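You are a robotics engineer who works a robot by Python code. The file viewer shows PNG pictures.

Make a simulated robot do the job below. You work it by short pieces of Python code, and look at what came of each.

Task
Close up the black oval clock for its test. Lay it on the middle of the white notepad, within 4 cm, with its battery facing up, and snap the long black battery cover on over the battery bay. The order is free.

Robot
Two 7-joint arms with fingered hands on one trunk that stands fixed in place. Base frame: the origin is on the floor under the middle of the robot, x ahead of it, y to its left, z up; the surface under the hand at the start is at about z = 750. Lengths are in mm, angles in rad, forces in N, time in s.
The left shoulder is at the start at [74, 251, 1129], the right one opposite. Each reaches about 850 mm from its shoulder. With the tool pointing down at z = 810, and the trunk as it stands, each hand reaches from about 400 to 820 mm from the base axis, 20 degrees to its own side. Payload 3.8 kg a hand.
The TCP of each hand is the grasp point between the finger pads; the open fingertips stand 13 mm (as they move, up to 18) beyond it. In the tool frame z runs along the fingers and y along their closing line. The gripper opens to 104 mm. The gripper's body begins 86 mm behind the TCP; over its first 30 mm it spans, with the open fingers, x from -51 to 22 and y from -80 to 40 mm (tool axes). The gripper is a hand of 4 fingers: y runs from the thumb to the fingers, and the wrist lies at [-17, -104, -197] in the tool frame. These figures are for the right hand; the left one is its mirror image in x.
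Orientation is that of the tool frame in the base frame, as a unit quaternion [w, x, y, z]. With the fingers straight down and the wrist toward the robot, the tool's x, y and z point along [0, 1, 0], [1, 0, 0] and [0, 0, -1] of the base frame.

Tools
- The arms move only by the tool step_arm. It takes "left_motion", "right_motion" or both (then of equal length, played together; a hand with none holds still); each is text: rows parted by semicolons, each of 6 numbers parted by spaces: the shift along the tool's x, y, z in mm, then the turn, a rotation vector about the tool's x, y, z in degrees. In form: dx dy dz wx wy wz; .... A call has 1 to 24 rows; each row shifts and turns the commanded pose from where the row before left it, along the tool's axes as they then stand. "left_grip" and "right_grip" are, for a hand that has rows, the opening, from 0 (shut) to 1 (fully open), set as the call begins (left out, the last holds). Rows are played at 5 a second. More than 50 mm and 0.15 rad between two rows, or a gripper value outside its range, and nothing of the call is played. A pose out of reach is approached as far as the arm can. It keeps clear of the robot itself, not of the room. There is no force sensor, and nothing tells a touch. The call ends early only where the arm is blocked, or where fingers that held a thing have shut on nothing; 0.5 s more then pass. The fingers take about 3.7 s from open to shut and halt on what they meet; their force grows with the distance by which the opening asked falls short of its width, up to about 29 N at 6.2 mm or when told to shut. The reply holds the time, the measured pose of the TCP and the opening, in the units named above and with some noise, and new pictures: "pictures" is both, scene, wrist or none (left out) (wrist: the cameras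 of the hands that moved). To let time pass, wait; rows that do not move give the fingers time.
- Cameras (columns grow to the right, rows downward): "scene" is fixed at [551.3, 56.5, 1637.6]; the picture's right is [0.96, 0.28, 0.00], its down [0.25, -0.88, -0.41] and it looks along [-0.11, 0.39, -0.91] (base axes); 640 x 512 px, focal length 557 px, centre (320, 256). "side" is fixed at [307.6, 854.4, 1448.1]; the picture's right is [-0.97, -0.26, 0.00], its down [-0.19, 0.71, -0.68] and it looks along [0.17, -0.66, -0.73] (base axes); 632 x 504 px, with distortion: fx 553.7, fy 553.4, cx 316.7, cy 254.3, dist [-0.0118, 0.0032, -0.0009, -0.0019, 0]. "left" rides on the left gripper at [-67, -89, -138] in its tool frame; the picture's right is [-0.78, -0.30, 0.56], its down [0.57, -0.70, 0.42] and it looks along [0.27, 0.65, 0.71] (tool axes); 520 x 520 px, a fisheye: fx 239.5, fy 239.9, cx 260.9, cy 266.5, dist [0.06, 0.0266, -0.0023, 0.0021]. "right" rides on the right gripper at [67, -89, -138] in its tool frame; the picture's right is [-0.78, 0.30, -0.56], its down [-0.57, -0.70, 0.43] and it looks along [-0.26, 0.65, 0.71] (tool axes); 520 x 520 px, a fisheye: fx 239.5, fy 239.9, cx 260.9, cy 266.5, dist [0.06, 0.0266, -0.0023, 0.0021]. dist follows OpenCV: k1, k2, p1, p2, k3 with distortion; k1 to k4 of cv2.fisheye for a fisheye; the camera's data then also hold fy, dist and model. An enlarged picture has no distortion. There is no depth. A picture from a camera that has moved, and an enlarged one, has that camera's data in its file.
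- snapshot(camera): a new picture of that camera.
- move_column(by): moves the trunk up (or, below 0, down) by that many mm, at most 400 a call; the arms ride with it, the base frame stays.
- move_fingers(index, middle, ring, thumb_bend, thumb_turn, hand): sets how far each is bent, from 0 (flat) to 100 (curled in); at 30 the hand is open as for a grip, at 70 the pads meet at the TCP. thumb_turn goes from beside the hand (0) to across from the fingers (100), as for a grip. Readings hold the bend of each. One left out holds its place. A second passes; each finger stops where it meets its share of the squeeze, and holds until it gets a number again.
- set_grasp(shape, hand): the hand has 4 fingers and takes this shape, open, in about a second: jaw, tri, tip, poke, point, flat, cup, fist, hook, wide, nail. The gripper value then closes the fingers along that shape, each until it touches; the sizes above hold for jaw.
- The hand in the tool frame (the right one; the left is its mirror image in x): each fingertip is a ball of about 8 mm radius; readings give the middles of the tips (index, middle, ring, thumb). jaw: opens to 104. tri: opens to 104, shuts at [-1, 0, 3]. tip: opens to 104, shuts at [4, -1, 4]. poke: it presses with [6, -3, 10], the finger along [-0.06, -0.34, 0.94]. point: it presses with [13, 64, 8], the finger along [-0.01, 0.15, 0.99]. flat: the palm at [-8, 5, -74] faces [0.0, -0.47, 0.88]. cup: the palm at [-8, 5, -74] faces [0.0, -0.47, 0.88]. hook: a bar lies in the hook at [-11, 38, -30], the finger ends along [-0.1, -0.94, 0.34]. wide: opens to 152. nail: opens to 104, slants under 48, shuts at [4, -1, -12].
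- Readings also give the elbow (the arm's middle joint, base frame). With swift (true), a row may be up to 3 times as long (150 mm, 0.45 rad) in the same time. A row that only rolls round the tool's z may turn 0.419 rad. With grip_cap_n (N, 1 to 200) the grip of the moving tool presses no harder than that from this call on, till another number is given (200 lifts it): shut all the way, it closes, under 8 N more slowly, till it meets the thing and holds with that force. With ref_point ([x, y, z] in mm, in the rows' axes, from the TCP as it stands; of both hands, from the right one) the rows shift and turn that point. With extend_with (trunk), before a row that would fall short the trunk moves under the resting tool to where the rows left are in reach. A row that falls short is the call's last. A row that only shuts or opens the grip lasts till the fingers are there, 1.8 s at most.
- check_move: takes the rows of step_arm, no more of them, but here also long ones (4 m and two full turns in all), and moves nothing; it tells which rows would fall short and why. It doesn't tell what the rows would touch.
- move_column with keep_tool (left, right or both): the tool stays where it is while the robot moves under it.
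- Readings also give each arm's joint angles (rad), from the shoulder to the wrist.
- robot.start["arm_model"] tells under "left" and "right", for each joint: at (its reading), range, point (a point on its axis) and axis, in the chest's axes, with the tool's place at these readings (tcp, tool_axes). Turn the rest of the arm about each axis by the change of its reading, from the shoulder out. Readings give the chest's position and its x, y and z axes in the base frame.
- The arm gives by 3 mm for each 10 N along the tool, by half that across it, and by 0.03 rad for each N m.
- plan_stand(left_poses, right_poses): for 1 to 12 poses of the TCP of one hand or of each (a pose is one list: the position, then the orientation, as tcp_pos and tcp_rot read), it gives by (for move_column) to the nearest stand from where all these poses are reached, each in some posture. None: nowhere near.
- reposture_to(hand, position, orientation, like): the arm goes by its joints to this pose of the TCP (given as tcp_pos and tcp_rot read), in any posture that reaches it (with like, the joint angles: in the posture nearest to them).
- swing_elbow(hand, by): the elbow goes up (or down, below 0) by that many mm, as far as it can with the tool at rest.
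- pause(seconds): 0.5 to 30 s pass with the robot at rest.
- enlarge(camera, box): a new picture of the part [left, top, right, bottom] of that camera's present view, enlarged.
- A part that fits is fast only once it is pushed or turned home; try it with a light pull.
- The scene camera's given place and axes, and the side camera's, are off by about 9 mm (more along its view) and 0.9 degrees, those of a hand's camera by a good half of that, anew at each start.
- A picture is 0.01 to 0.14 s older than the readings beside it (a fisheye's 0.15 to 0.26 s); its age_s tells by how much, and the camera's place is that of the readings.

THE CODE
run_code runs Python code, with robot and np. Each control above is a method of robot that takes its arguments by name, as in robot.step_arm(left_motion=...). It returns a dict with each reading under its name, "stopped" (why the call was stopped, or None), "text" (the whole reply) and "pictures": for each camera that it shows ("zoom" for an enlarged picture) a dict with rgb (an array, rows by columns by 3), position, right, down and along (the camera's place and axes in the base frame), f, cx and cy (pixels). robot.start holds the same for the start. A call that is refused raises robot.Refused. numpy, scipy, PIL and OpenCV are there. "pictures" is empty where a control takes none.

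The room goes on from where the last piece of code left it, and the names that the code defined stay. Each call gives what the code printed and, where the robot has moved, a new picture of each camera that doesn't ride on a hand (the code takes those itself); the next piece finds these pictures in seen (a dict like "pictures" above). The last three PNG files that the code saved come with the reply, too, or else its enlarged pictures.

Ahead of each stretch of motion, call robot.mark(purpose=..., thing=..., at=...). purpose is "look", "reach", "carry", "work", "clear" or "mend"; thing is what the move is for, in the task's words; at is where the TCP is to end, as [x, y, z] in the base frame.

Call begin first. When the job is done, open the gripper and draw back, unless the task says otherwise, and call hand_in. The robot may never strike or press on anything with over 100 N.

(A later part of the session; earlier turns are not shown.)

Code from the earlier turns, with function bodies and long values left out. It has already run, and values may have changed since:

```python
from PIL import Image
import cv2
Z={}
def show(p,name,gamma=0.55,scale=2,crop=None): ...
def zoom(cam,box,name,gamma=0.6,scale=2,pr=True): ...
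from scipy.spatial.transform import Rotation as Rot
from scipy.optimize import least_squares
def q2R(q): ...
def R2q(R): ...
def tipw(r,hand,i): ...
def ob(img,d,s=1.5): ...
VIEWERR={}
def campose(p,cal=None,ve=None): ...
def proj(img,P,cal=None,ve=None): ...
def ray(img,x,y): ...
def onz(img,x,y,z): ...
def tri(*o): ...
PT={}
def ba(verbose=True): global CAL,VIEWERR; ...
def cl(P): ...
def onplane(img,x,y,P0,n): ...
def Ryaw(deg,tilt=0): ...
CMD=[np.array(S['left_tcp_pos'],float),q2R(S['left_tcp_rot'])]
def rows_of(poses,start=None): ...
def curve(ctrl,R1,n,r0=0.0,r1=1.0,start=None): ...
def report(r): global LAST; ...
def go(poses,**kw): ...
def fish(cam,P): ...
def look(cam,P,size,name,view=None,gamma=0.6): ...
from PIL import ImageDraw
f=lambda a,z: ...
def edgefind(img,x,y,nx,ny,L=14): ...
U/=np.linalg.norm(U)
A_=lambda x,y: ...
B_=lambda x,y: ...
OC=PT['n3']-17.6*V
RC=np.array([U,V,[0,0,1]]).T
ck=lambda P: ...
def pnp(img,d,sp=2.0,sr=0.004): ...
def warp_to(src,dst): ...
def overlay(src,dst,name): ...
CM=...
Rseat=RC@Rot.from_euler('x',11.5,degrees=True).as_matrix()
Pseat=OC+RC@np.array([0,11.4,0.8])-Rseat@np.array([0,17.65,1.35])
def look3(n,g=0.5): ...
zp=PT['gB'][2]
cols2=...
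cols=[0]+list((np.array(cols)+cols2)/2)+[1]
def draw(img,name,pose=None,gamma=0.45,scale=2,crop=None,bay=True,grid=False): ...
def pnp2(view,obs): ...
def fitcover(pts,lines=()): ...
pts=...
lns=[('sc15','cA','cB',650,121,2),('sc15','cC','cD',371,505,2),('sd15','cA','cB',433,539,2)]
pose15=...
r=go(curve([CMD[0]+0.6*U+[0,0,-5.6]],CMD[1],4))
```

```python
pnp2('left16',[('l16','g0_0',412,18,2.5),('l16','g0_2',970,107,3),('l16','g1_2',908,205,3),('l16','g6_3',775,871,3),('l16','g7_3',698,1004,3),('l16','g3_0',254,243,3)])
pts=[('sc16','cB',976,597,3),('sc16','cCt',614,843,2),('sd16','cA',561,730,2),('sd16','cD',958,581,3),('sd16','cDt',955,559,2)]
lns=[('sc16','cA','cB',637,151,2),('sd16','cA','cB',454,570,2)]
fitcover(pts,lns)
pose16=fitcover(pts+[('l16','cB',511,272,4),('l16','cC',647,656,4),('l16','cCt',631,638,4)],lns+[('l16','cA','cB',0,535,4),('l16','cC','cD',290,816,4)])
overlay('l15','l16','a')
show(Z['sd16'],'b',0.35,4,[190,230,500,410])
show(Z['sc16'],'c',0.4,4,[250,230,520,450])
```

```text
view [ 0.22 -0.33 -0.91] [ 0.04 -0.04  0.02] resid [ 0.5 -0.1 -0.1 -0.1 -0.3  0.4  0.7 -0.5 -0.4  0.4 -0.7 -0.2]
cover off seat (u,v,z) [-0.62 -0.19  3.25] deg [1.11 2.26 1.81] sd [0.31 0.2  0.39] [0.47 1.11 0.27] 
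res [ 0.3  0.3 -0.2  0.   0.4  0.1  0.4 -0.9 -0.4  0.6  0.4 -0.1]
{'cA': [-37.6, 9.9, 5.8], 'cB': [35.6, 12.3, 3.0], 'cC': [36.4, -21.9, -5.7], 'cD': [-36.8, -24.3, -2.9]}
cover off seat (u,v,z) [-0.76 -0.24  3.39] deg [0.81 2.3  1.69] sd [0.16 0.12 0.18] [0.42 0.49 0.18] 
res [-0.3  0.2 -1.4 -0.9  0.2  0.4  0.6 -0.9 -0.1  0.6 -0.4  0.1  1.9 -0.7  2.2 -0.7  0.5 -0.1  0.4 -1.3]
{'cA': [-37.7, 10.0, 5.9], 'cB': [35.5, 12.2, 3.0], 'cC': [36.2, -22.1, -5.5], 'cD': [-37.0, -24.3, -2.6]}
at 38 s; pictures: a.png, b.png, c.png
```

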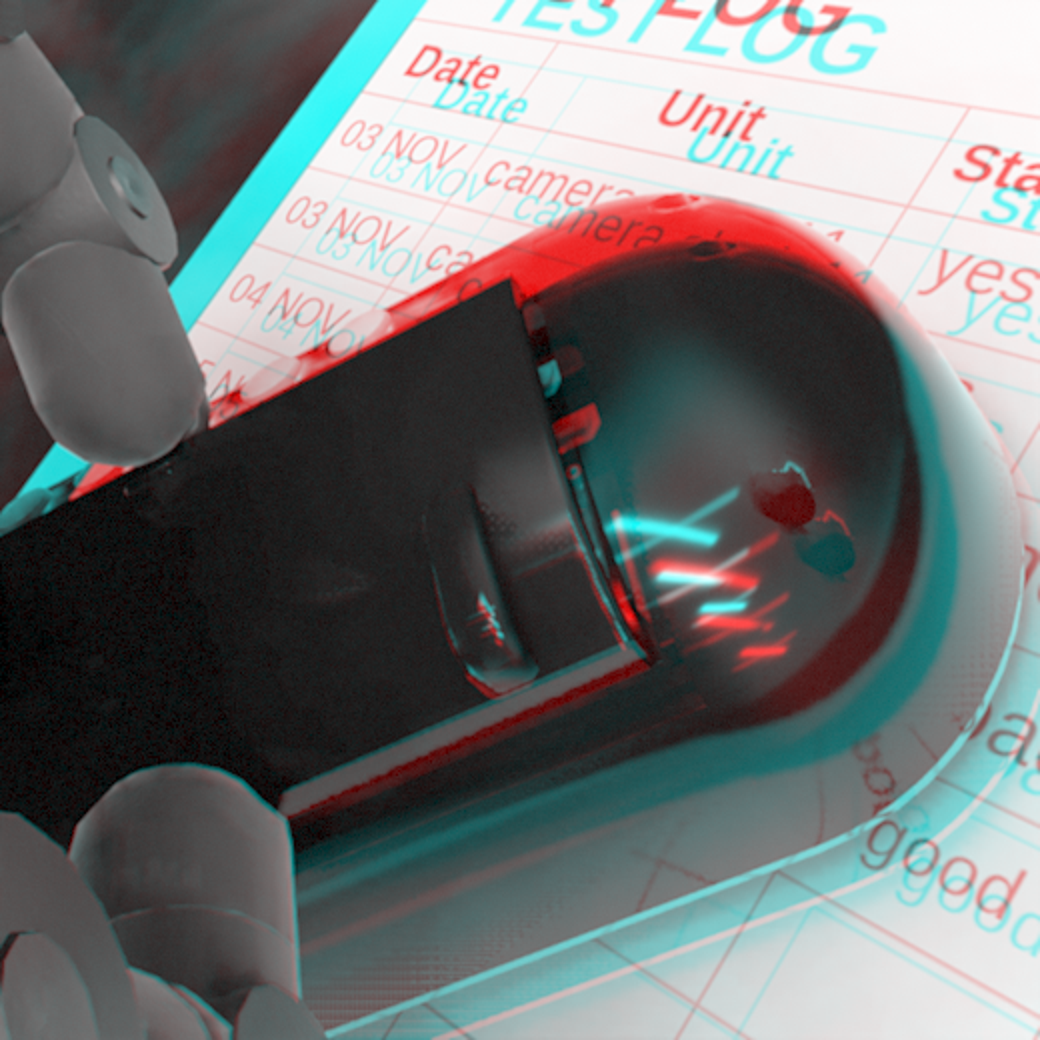

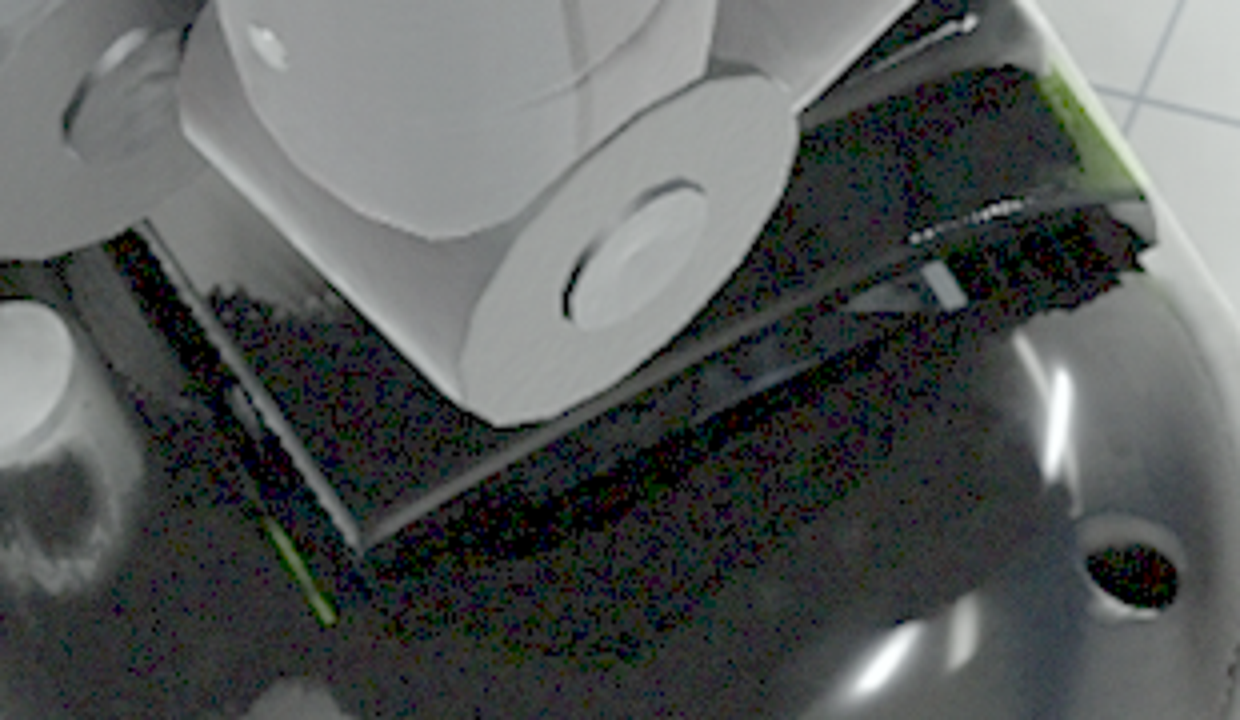

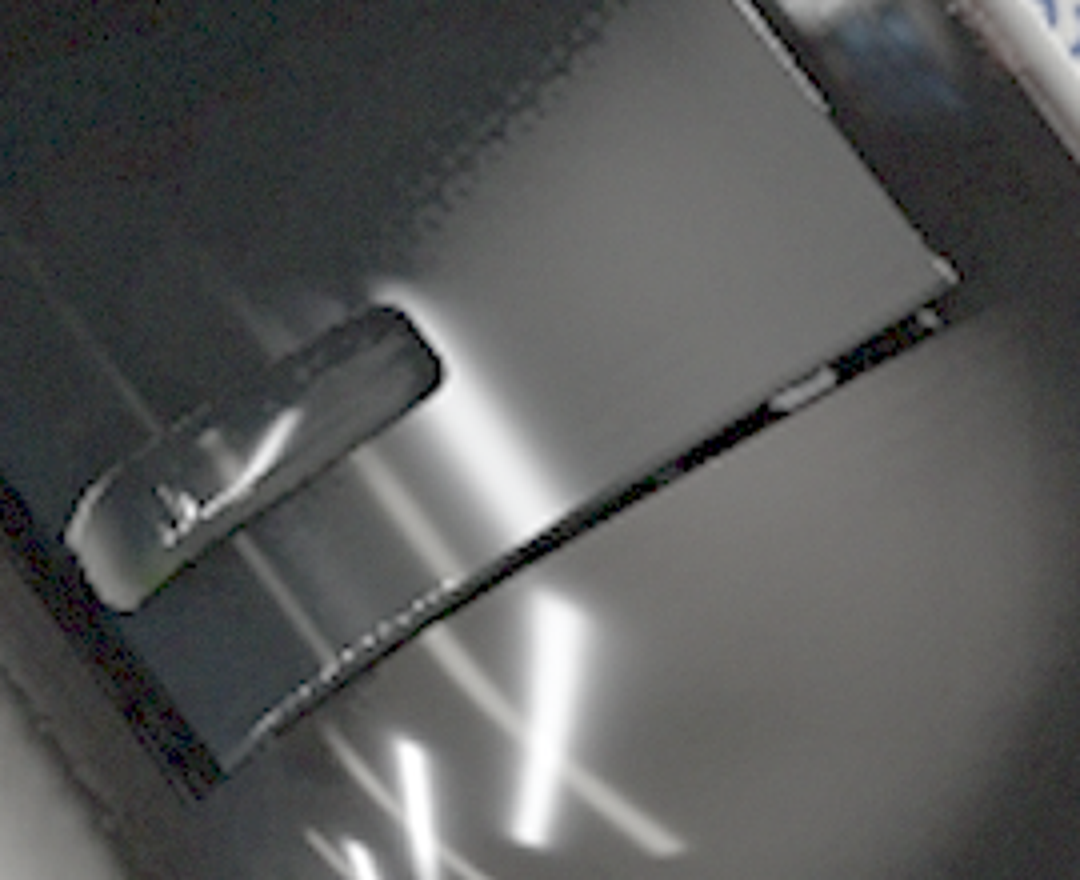

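```python
def about(P,dp=(0,0,0),deg=(0,0,0)):
    dR=RC@Rot.from_rotvec(np.radians(deg)).as_matrix()@RC.T
    return (P+dR@(CMD[0]-P)+RC@np.array(dp,float), dR@CMD[1])
r=go([about(pose16[0],(0.5,0,0),(0,0,-0.25)),about(pose16[0],(1.0,0,0),(0,0,-0.5))]); R17=r
look3(17)
```

```text
t 39.1 stopped None tcp [550.8 473.1 786.5] err [-0.45  0.57 -0.53] roterr(tool,deg) [ 0.3  0.1 -0.1] gap 28.4
 tips [[-8.7, 20.6, -11.7], [11.1, -2.2, -54.6], [29.6, -4.9, -62.1], [-2.6, -23.8, -12.9]] bend [71.0, 99.0, 100.0, 50.0, 100.0] q [0.586, 0.944, -0.597, 1.82, 0.171, -1.56, 1.506] elbow [182.1, 505.4, 956.3]
at 39 s; pictures: scene, side, l17.png, sc17.png, sd17.png
```

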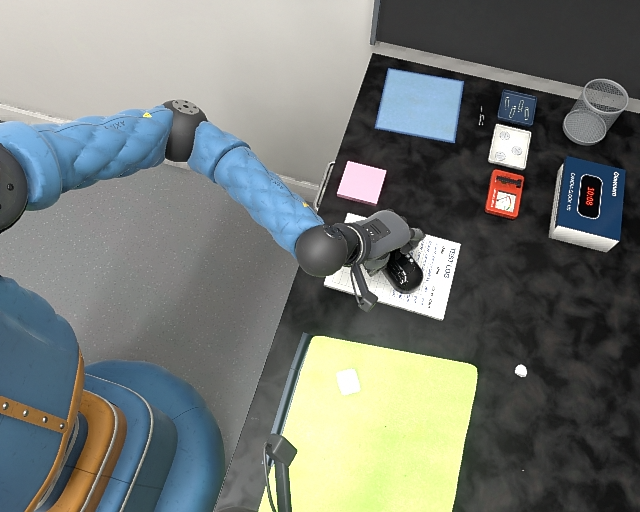

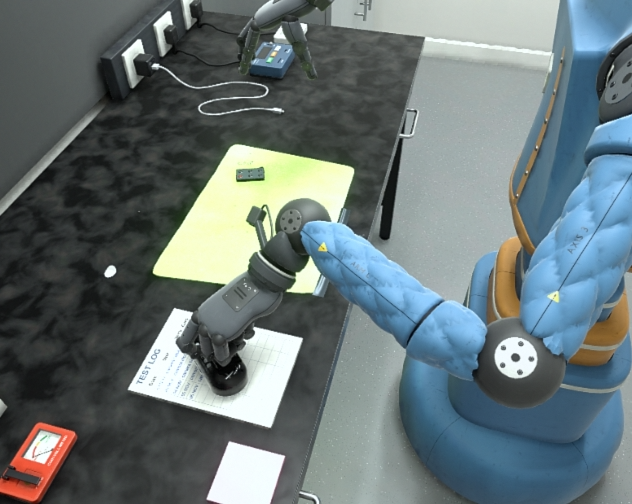

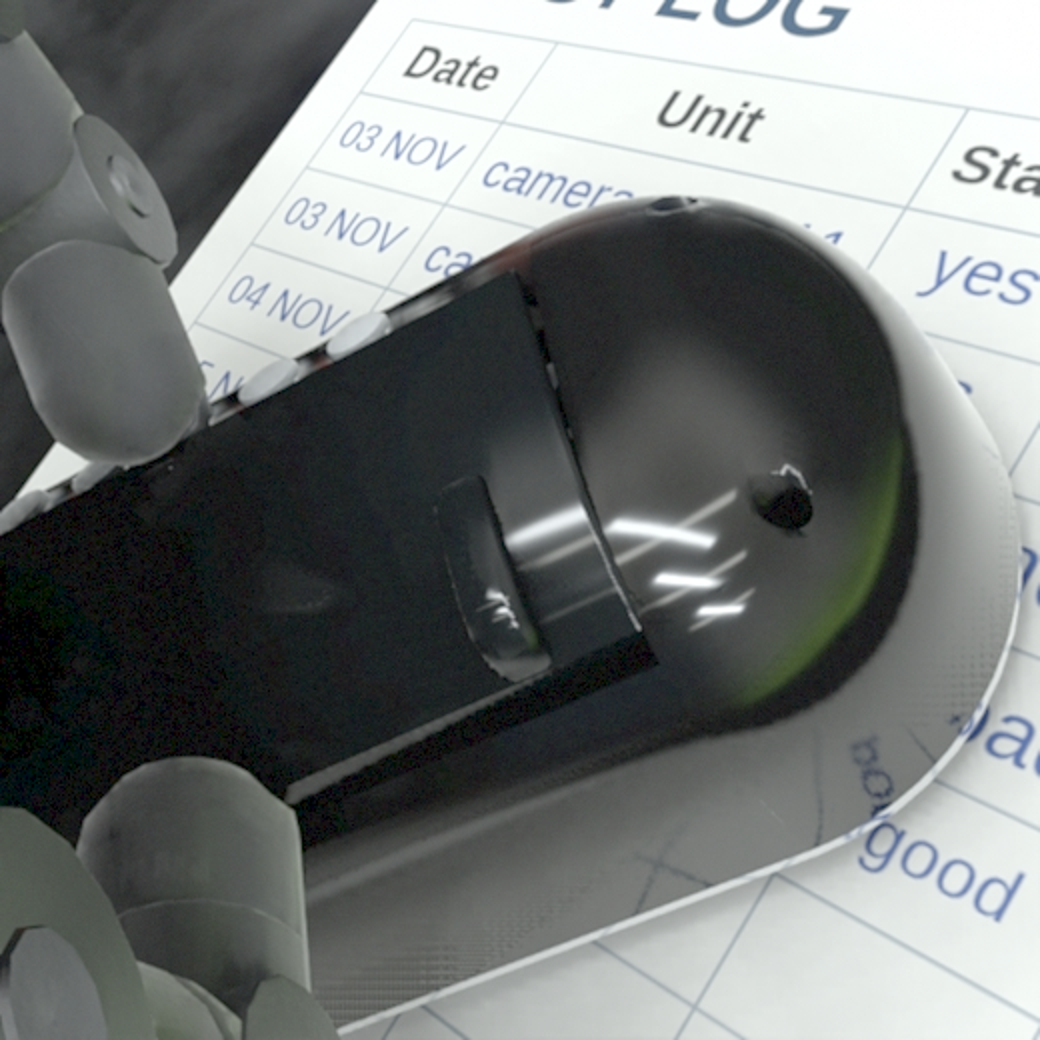

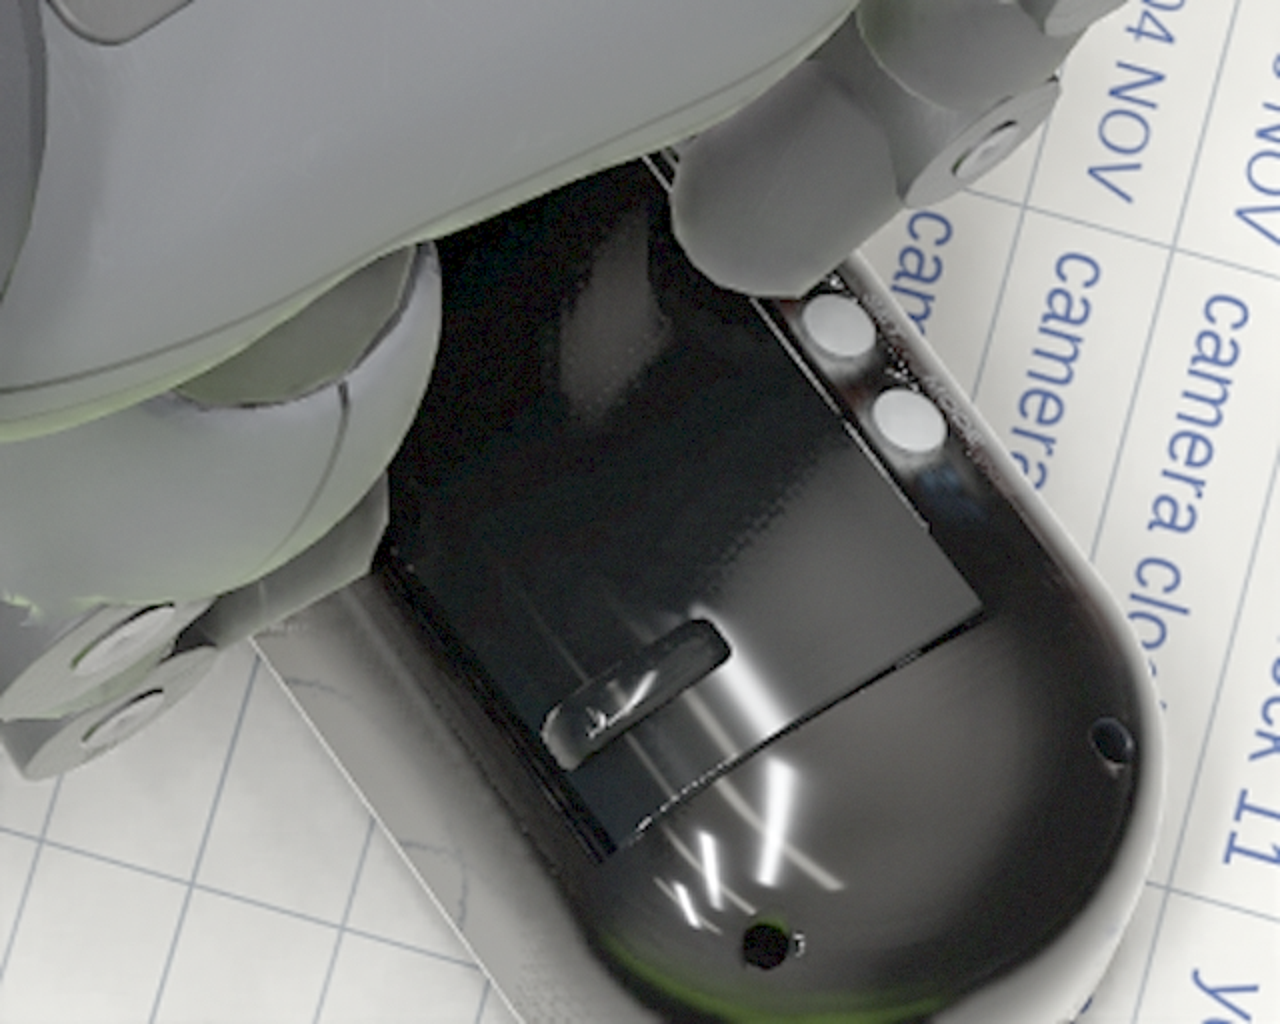

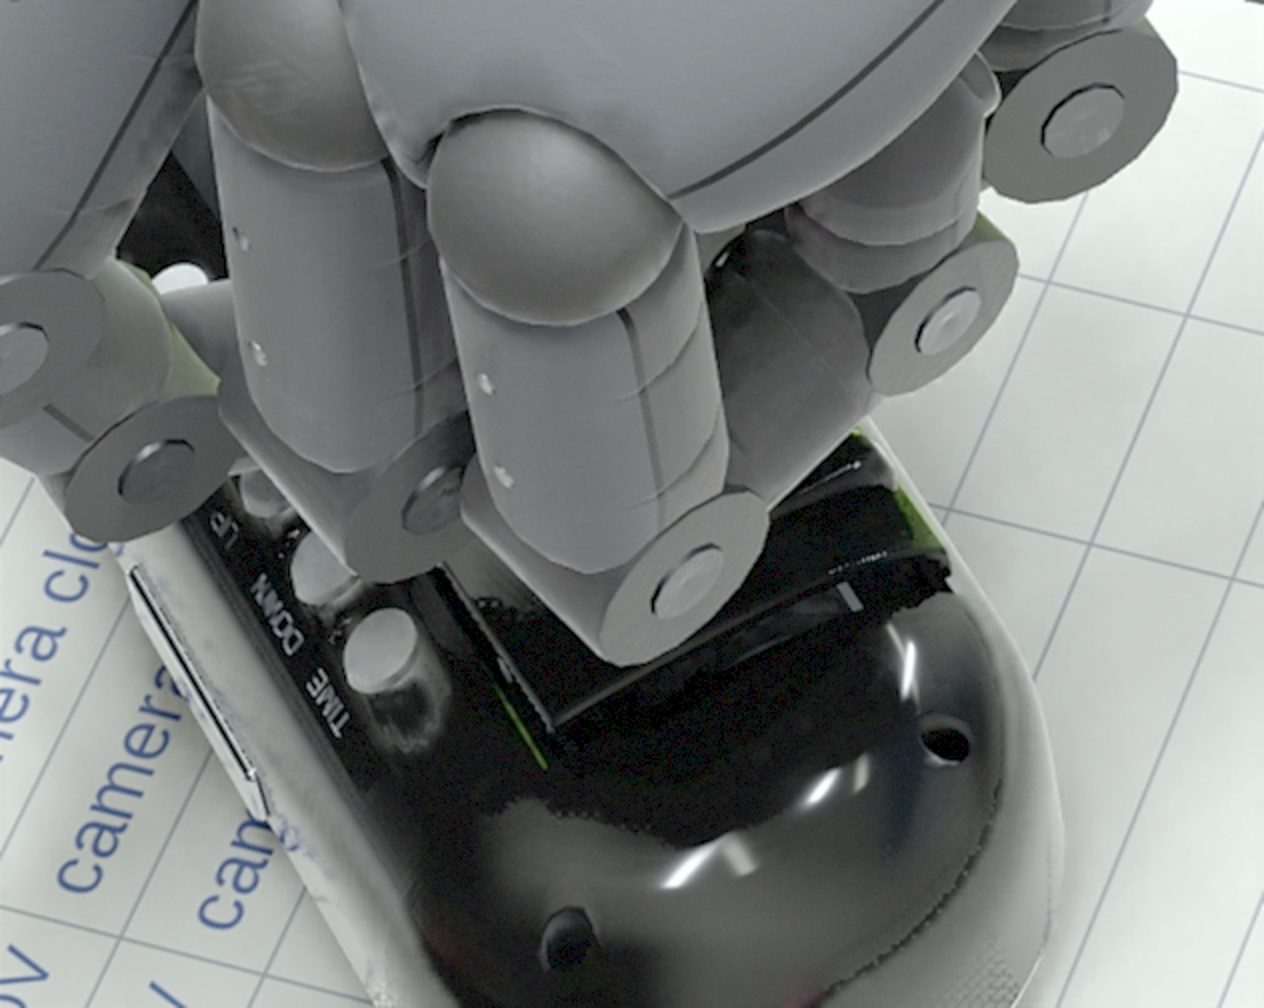

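```python
def shift(a,b,box):
    g=lambda n:(Z[n]['rgb'].astype(np.float32).mean(2)/255)**0.6
    A,B=g(a),g(b); x0,y0,x1,y1=[c//2 for c in box]
    M=np.array([[1,0,x0],[0,1,y0]],np.float32)
    cc,M=cv2.findTransformECC(A[y0:y1,x0:x1].copy(),B,M,cv2.MOTION_TRANSLATION,(3,200,1e-6),None,3)
    return 2*(M[:,2]-[x0,y0])
def clockmove(n):
    out=[]
    for c,box,z in [('sc',(868,378,950,458),OC[2]),('sc',(725,905,820,985),OC[2]-3),('sd',(335,600,425,705),OC[2]),('sd',(905,715,990,785),OC[2]-3)]:
        try:
            d=shift(c+'15',c+str(n),box); x,y=(box[0]+box[2])/2,(box[1]+box[3])/2
            P=onz(c+'15',x,y,z); out.append((ck(P),(onz(c+'15',x+d[0],y+d[1],z)-P)@RC)); print(c,*out[-1])
        except Exception as e: print(c,'fail')
    return out
clockmove(16);m=clockmove(17)
d=RC@np.mean([a[1] for a in m],0); OC=OC+d; Pseat=Pseat+d
pnp2('left17',[('l17','g0_0',411,19,2.5),('l17','g0_2',968,109,3),('l17','g1_2',906,207,3),('l17','g6_3',774,873,3),('l17','g7_3',696,1006,3),('l17','g3_0',253,245,3)])
pts=[('sc17','cB',982,606,3),('sc17','cCt',621,846,2),('sd17','cA',554,724,2),('sd17','cD',950,573,3),('sd17','cDt',947,551,2)]
lns=[('sc17','cA','cB',643,155,2),('sd17','cA','cB',443,563,2)]
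fitcover(pts,lns)
pose17=fitcover(pts+[('l17','cB',515,269,4),('l17','cCt',640,630,4)],lns+[('l17','cA','cB',0,535,4)])
draw('l17','a',pose17,gamma=0.4)
draw('sd17','b',pose17,0.35,4,[190,230,500,410])
draw('sc17','c',pose17,0.4,4,[250,230,520,450])
```

```text
sc [19.28 17.79  0.  ] [-0.05 -0.05  0.  ]
sc [ 50.03 -16.13  -3.  ] [-0.02  0.    0.  ]
sd [-19.74  17.93   0.  ] [-0.05 -0.01 -0.  ]
sd [-50.22 -16.21  -3.  ] [-0.04 -0.01  0.  ]
sc [19.28 17.79  0.  ] [ 0.17 -0.09  0.  ]
sc [ 50.03 -16.13  -3.  ] [ 0.22 -0.05  0.  ]
sd [-19.74  17.93   0.  ] [ 0.19 -0.1  -0.  ]
sd [-50.22 -16.21  -3.  ] [ 0.25 -0.15  0.  ]
view [ 1.01 -0.36 -0.48] [-0.18 -0.23 -0.29] resid [ 0.2  0.4 -0.2 -0.3 -0.3  0.3  0.7 -0.6  0.1  0.4 -0.8 -0.1]
cover off seat (u,v,z) [-0.25  0.19  3.29] deg [0.23 2.86 1.81] sd [0.31 0.2  0.39] [0.48 1.1  0.28] 
res [ 0.5 -0.3 -0.4  0.8 -0.2  0.6  0.8 -1.  -0.   0.5  0.9 -0.5]
{'cA': [-37.1, 10.4, 6.0], 'cB': [36.0, 12.7, 2.3], 'cC': [36.7, -21.6, -5.8], 'cD': [-36.5, -23.9, -2.2]}
cover off seat (u,v,z) [-0.16  0.08  3.54] deg [0.04 2.29 1.65] sd [0.17 0.12 0.2 ] [0.43 0.53 0.19] 
res [ 0.5 -0.5 -0.8  0.2 -0.4  0.9  0.7 -1.1 -0.1  0.4  0.2 -0.1  1.4 -0.4  0.8 -0.8  0.3]
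{'cA': [-37.1, 10.4, 5.8], 'cB': [36.2, 12.5, 2.9], 'cC': [36.8, -21.8, -5.2], 'cD': [-36.4, -24.0, -2.2]}
at 39 s; pictures: a.png, b.png, c.png
```

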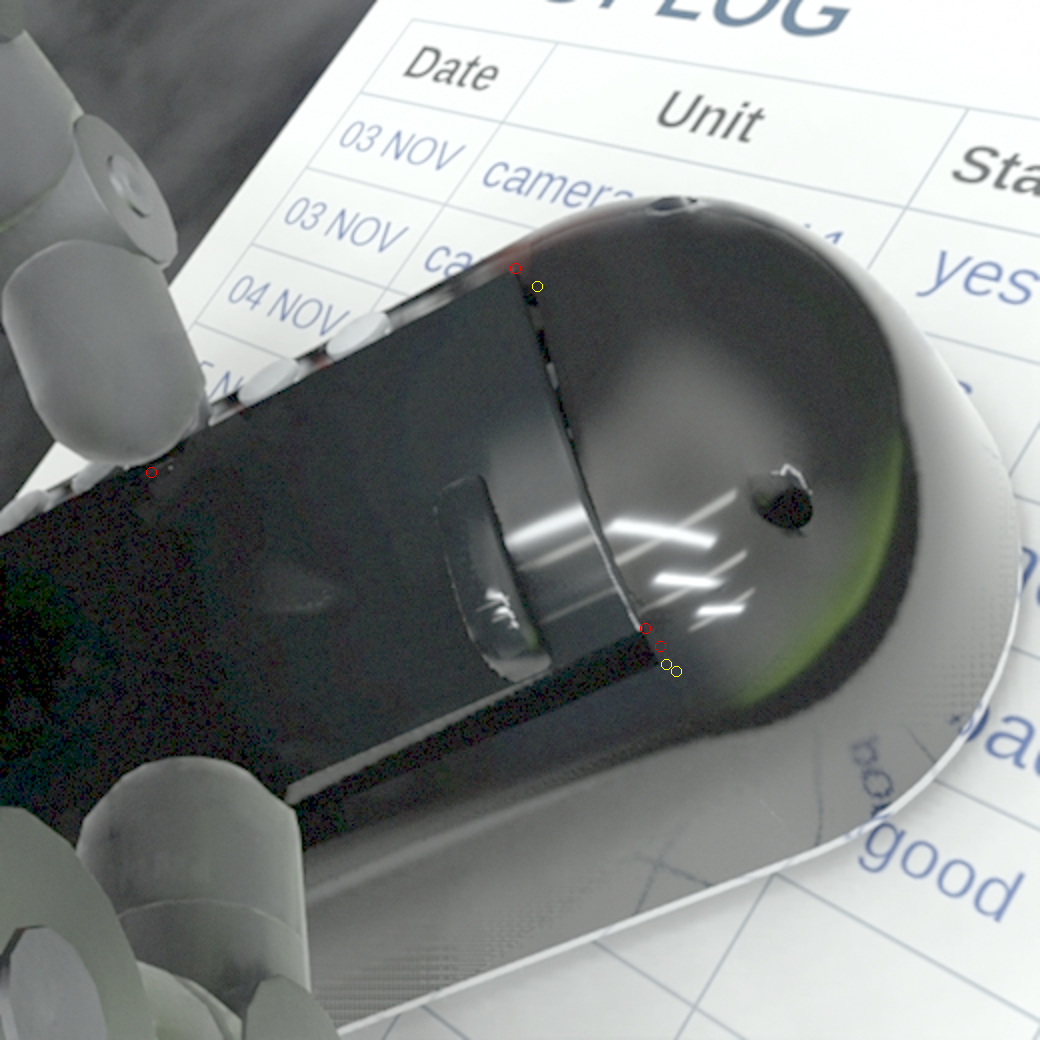

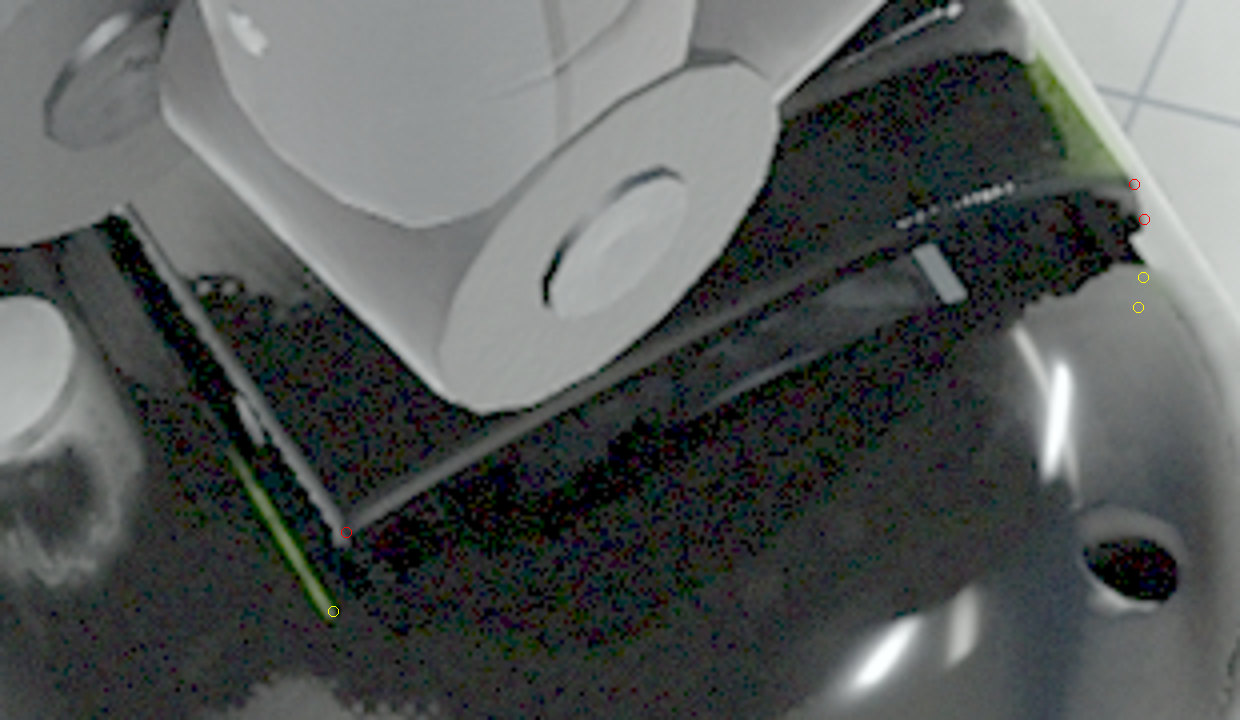

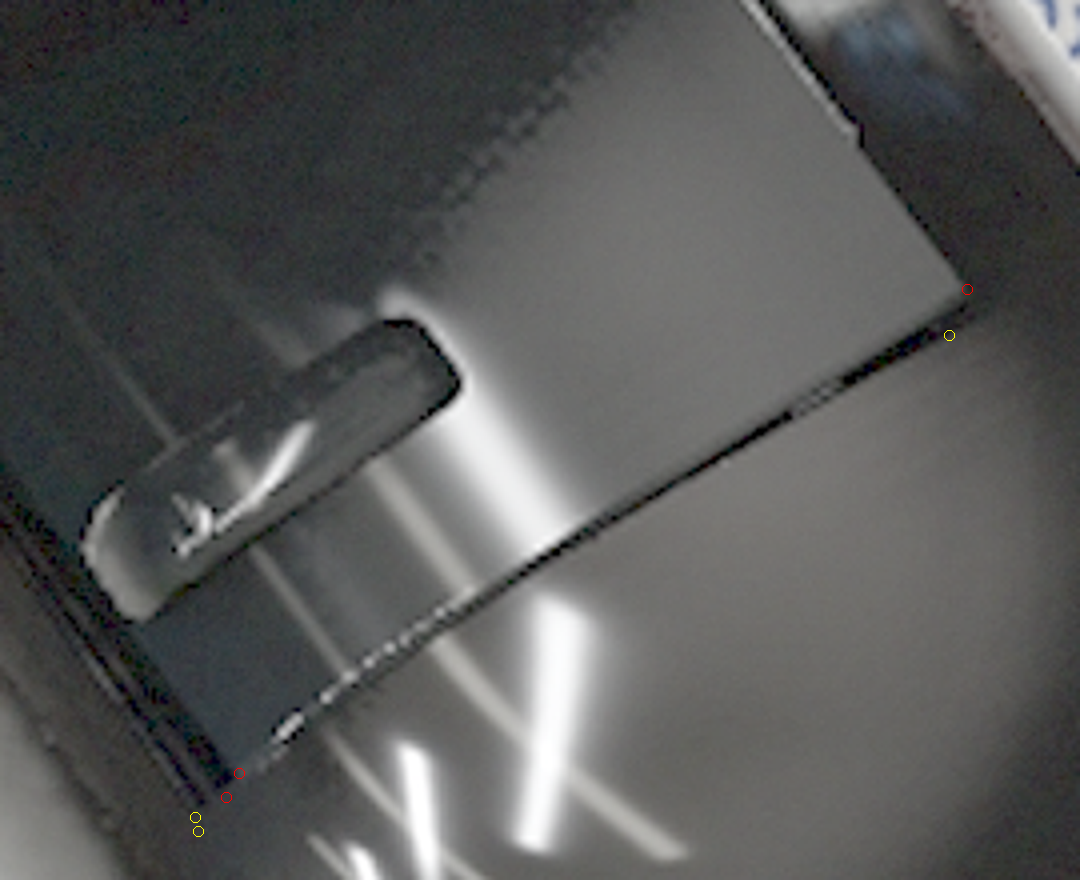

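```python
r=go([about(pose17[0],np.array((0.0,-0.4,-0.4))*a,np.array((0,-2.0*a,-1.9))*a) for a in (0.4,0.8,1)]); R18=r
look3(18)
```

```text
t 40.2 stopped None tcp [550.6 472.  785.4] err [-0.61 -0.21 -1.09] roterr(tool,deg) [-0.01  0.34 -0.06] gap 28.7
 tips [[-8.7, 20.6, -11.7], [11.1, -2.2, -54.6], [29.6, -4.9, -62.1], [-2.6, -23.8, -12.9]] bend [71.0, 99.0, 100.0, 50.0, 100.0] q [0.557, 0.965, -0.583, 1.834, 0.183, -1.504, 1.517] elbow [176.2, 506.7, 956.1]
at 40 s; pictures: scene, side, l18.png, sc18.png, sd18.png
```

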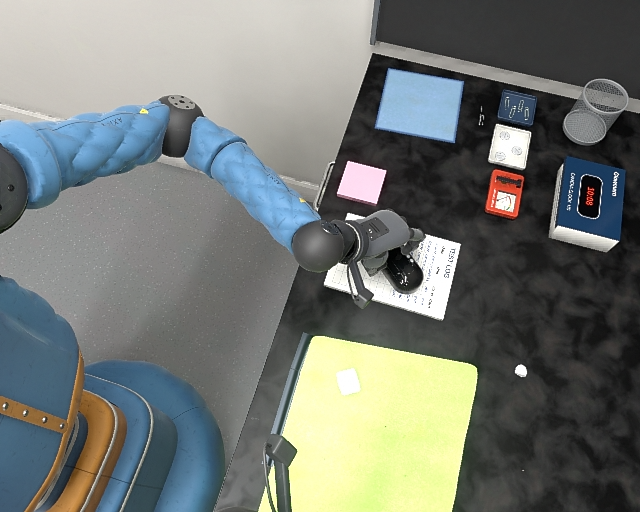

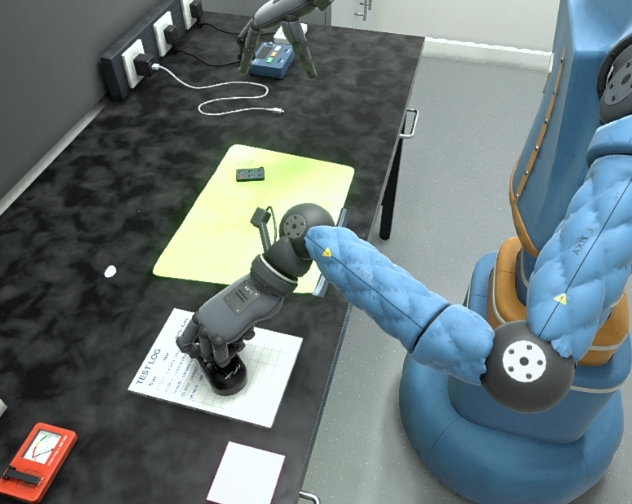

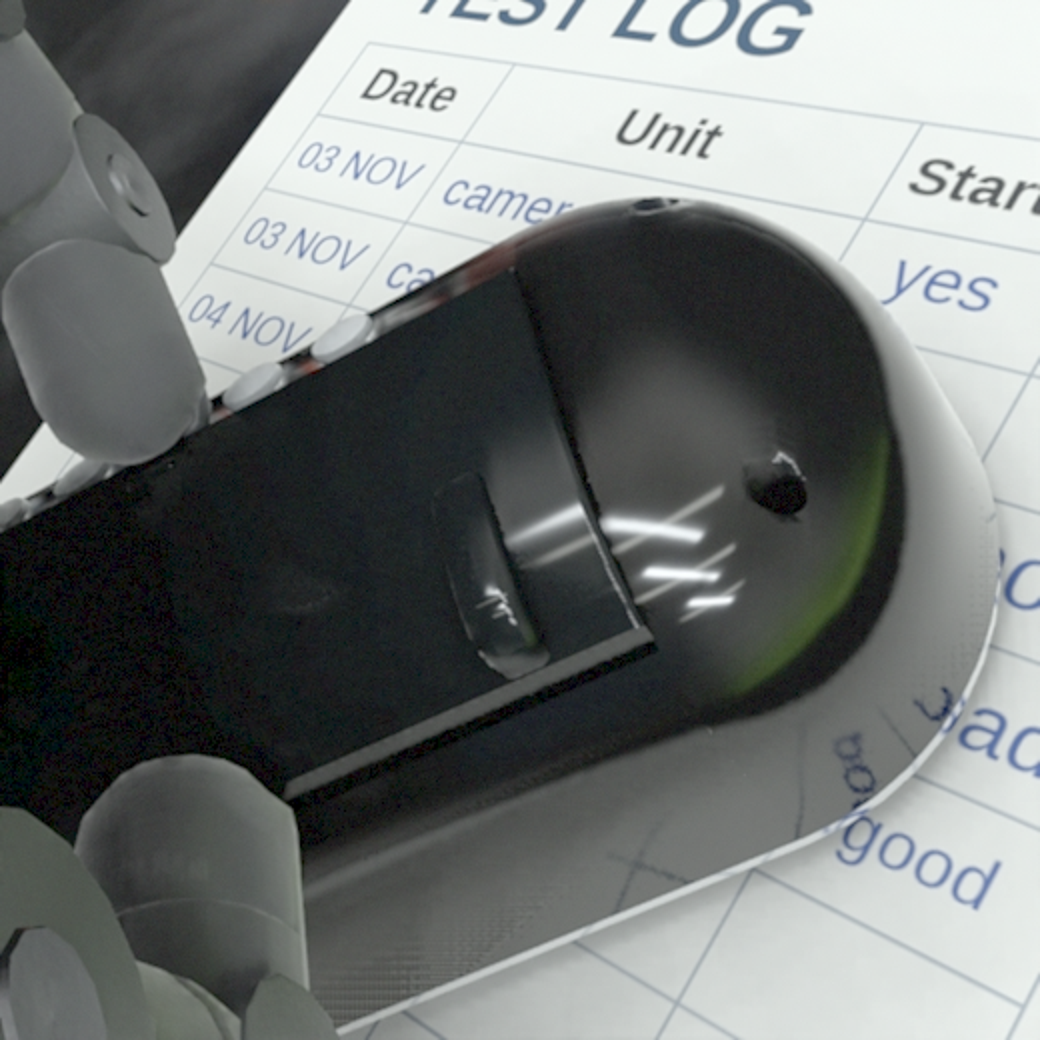

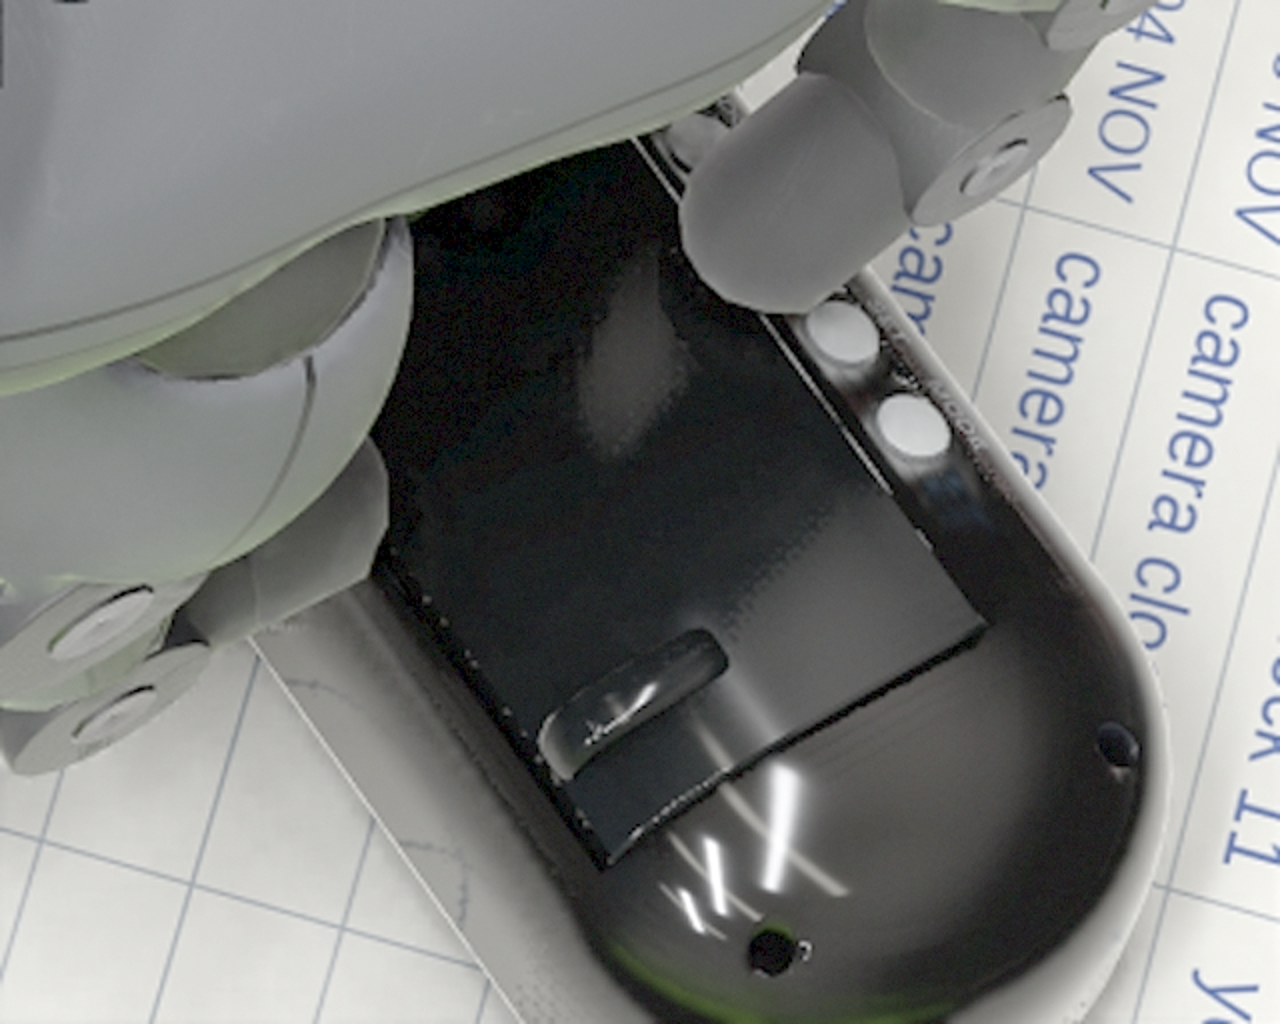

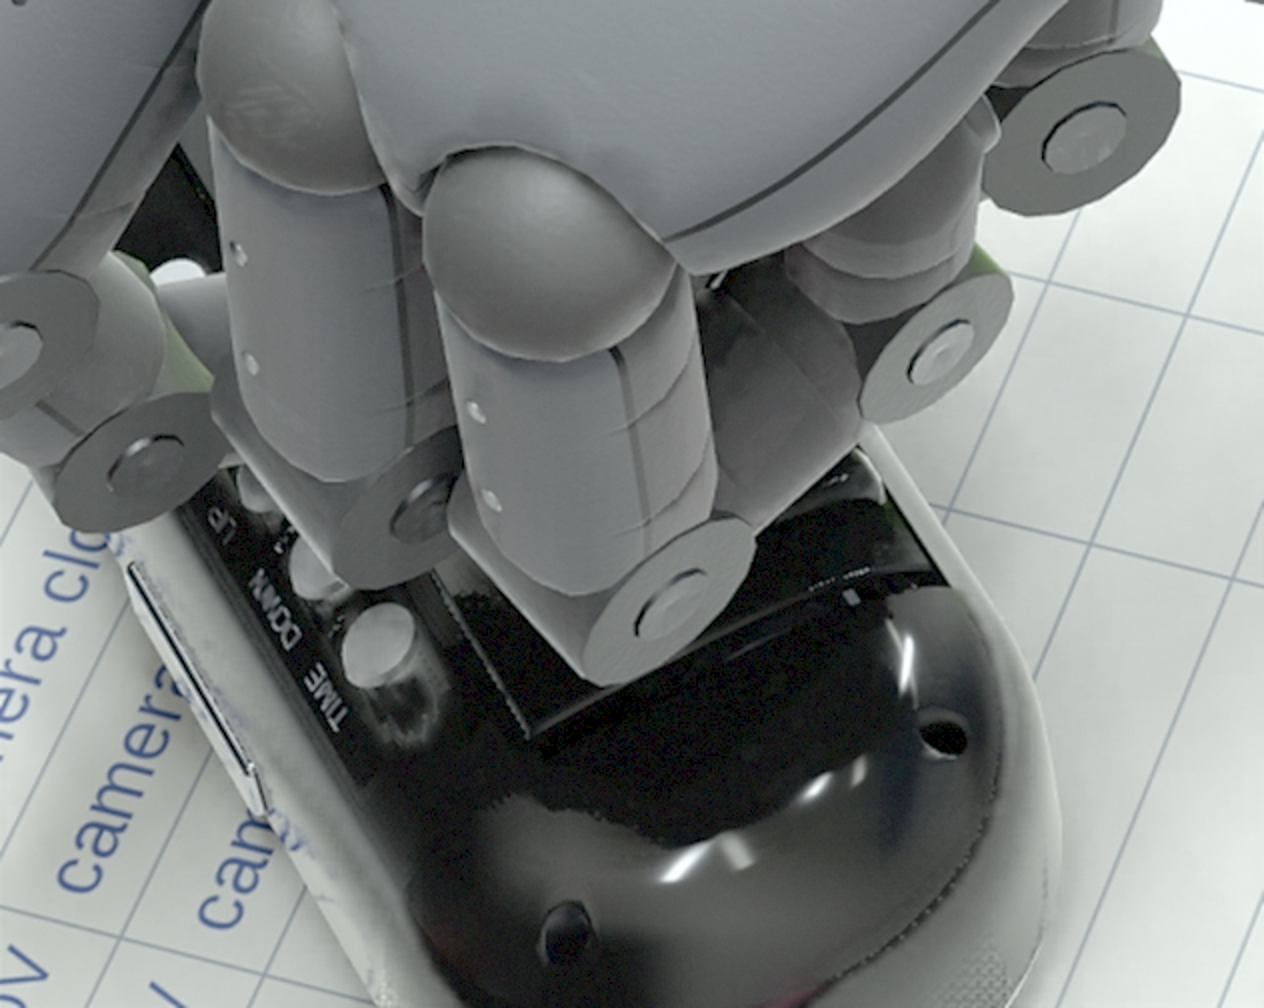

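```python
OC0=OC-d; Pseat0=Pseat-d
def updclock(n):
    global OC,Pseat
    m=clockmove(n); d=RC@np.mean([a[1] for a in m],0); OC=OC0+d; Pseat=Pseat0+d
updclock(18)
pnp2('left18',[('l18','g0_0',367,42,2.5),('l18','g0_2',923,124,3),('l18','g1_2',864,221,3),('l18','g6_3',755,869,3),('l18','g7_3',682,1001,3),('l18','g3_0',213,265,3)])
pts=[('sc18','cB',988,623,3),('sc18','cCt',613,860,2),('sd18','cA',530,736,2),('sd18','cDt',932,568,3)]
lns=[('sc18','cA','cB',634,138,2),('sd18','cA','cB',433,574,2)]
fitcover(pts,lns)
pose18=fitcover(pts+[('l18','cB',514,268,4),('l18','cCt',640,627,4),('l18','cC',654,641,6)],lns+[('l18','cA','cB',0,534,4)])
draw('l18','a',pose18,gamma=0.4)
draw('sd18','b',pose18,0.35,4,[190,230,500,410])
draw('sc18','c',pose18,0.4,4,[250,230,520,450])
```

```text
sc [19.07 17.89  0.  ] [ 0.72 -0.09  0.  ]
sc [ 49.82 -16.03  -3.  ] [0.89 0.05 0.  ]
sd [-19.94  18.03   0.  ] [ 0.7  -0.17 -0.  ]
sd [-50.42 -16.11  -3.  ] [ 0.87 -0.28  0.  ]
view [ 0.15 -1.66 -0.85] [-0.04  0.17  0.08] resid [ 0.6  0.7  0.1 -0.2  0.3 -0.3  0.4 -0.7 -0.7  0.6 -0.6 -0.1]
cover off seat (u,v,z) [0.29 0.46 2.35] deg [-0.1   1.05 -0.14] sd [0.35 0.2  0.39] [0.65 1.19 0.3 ] 
res [-0.8  1.2  0.7 -0.8  0.5 -0.2 -0.7  0.5  0.1 -0.3]
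{'cA': [-36.2, 12.0, 3.8], 'cB': [37.1, 11.8, 2.5], 'cC': [36.8, -22.6, -5.5], 'cD': [-36.5, -22.4, -4.2]}
cover off seat (u,v,z) [0.44 0.34 2.69] deg [-0.18  0.3  -0.34] sd [0.17 0.12 0.2 ] [0.57 0.53 0.19] 
res [-0.8  0.8  0.5 -1.5  0.1 -0.3 -0.9  0.5 -0.1  0.3  0.9 -0.4  0.8  0.5  0.1 -0.6 -0.6]
{'cA': [-36.1, 12.0, 3.6], 'cB': [37.2, 11.5, 3.2], 'cC': [37.0, -22.9, -4.7], 'cD': [-36.3, -22.4, -4.3]}
at 40 s; pictures: a.png, b.png, c.png
```

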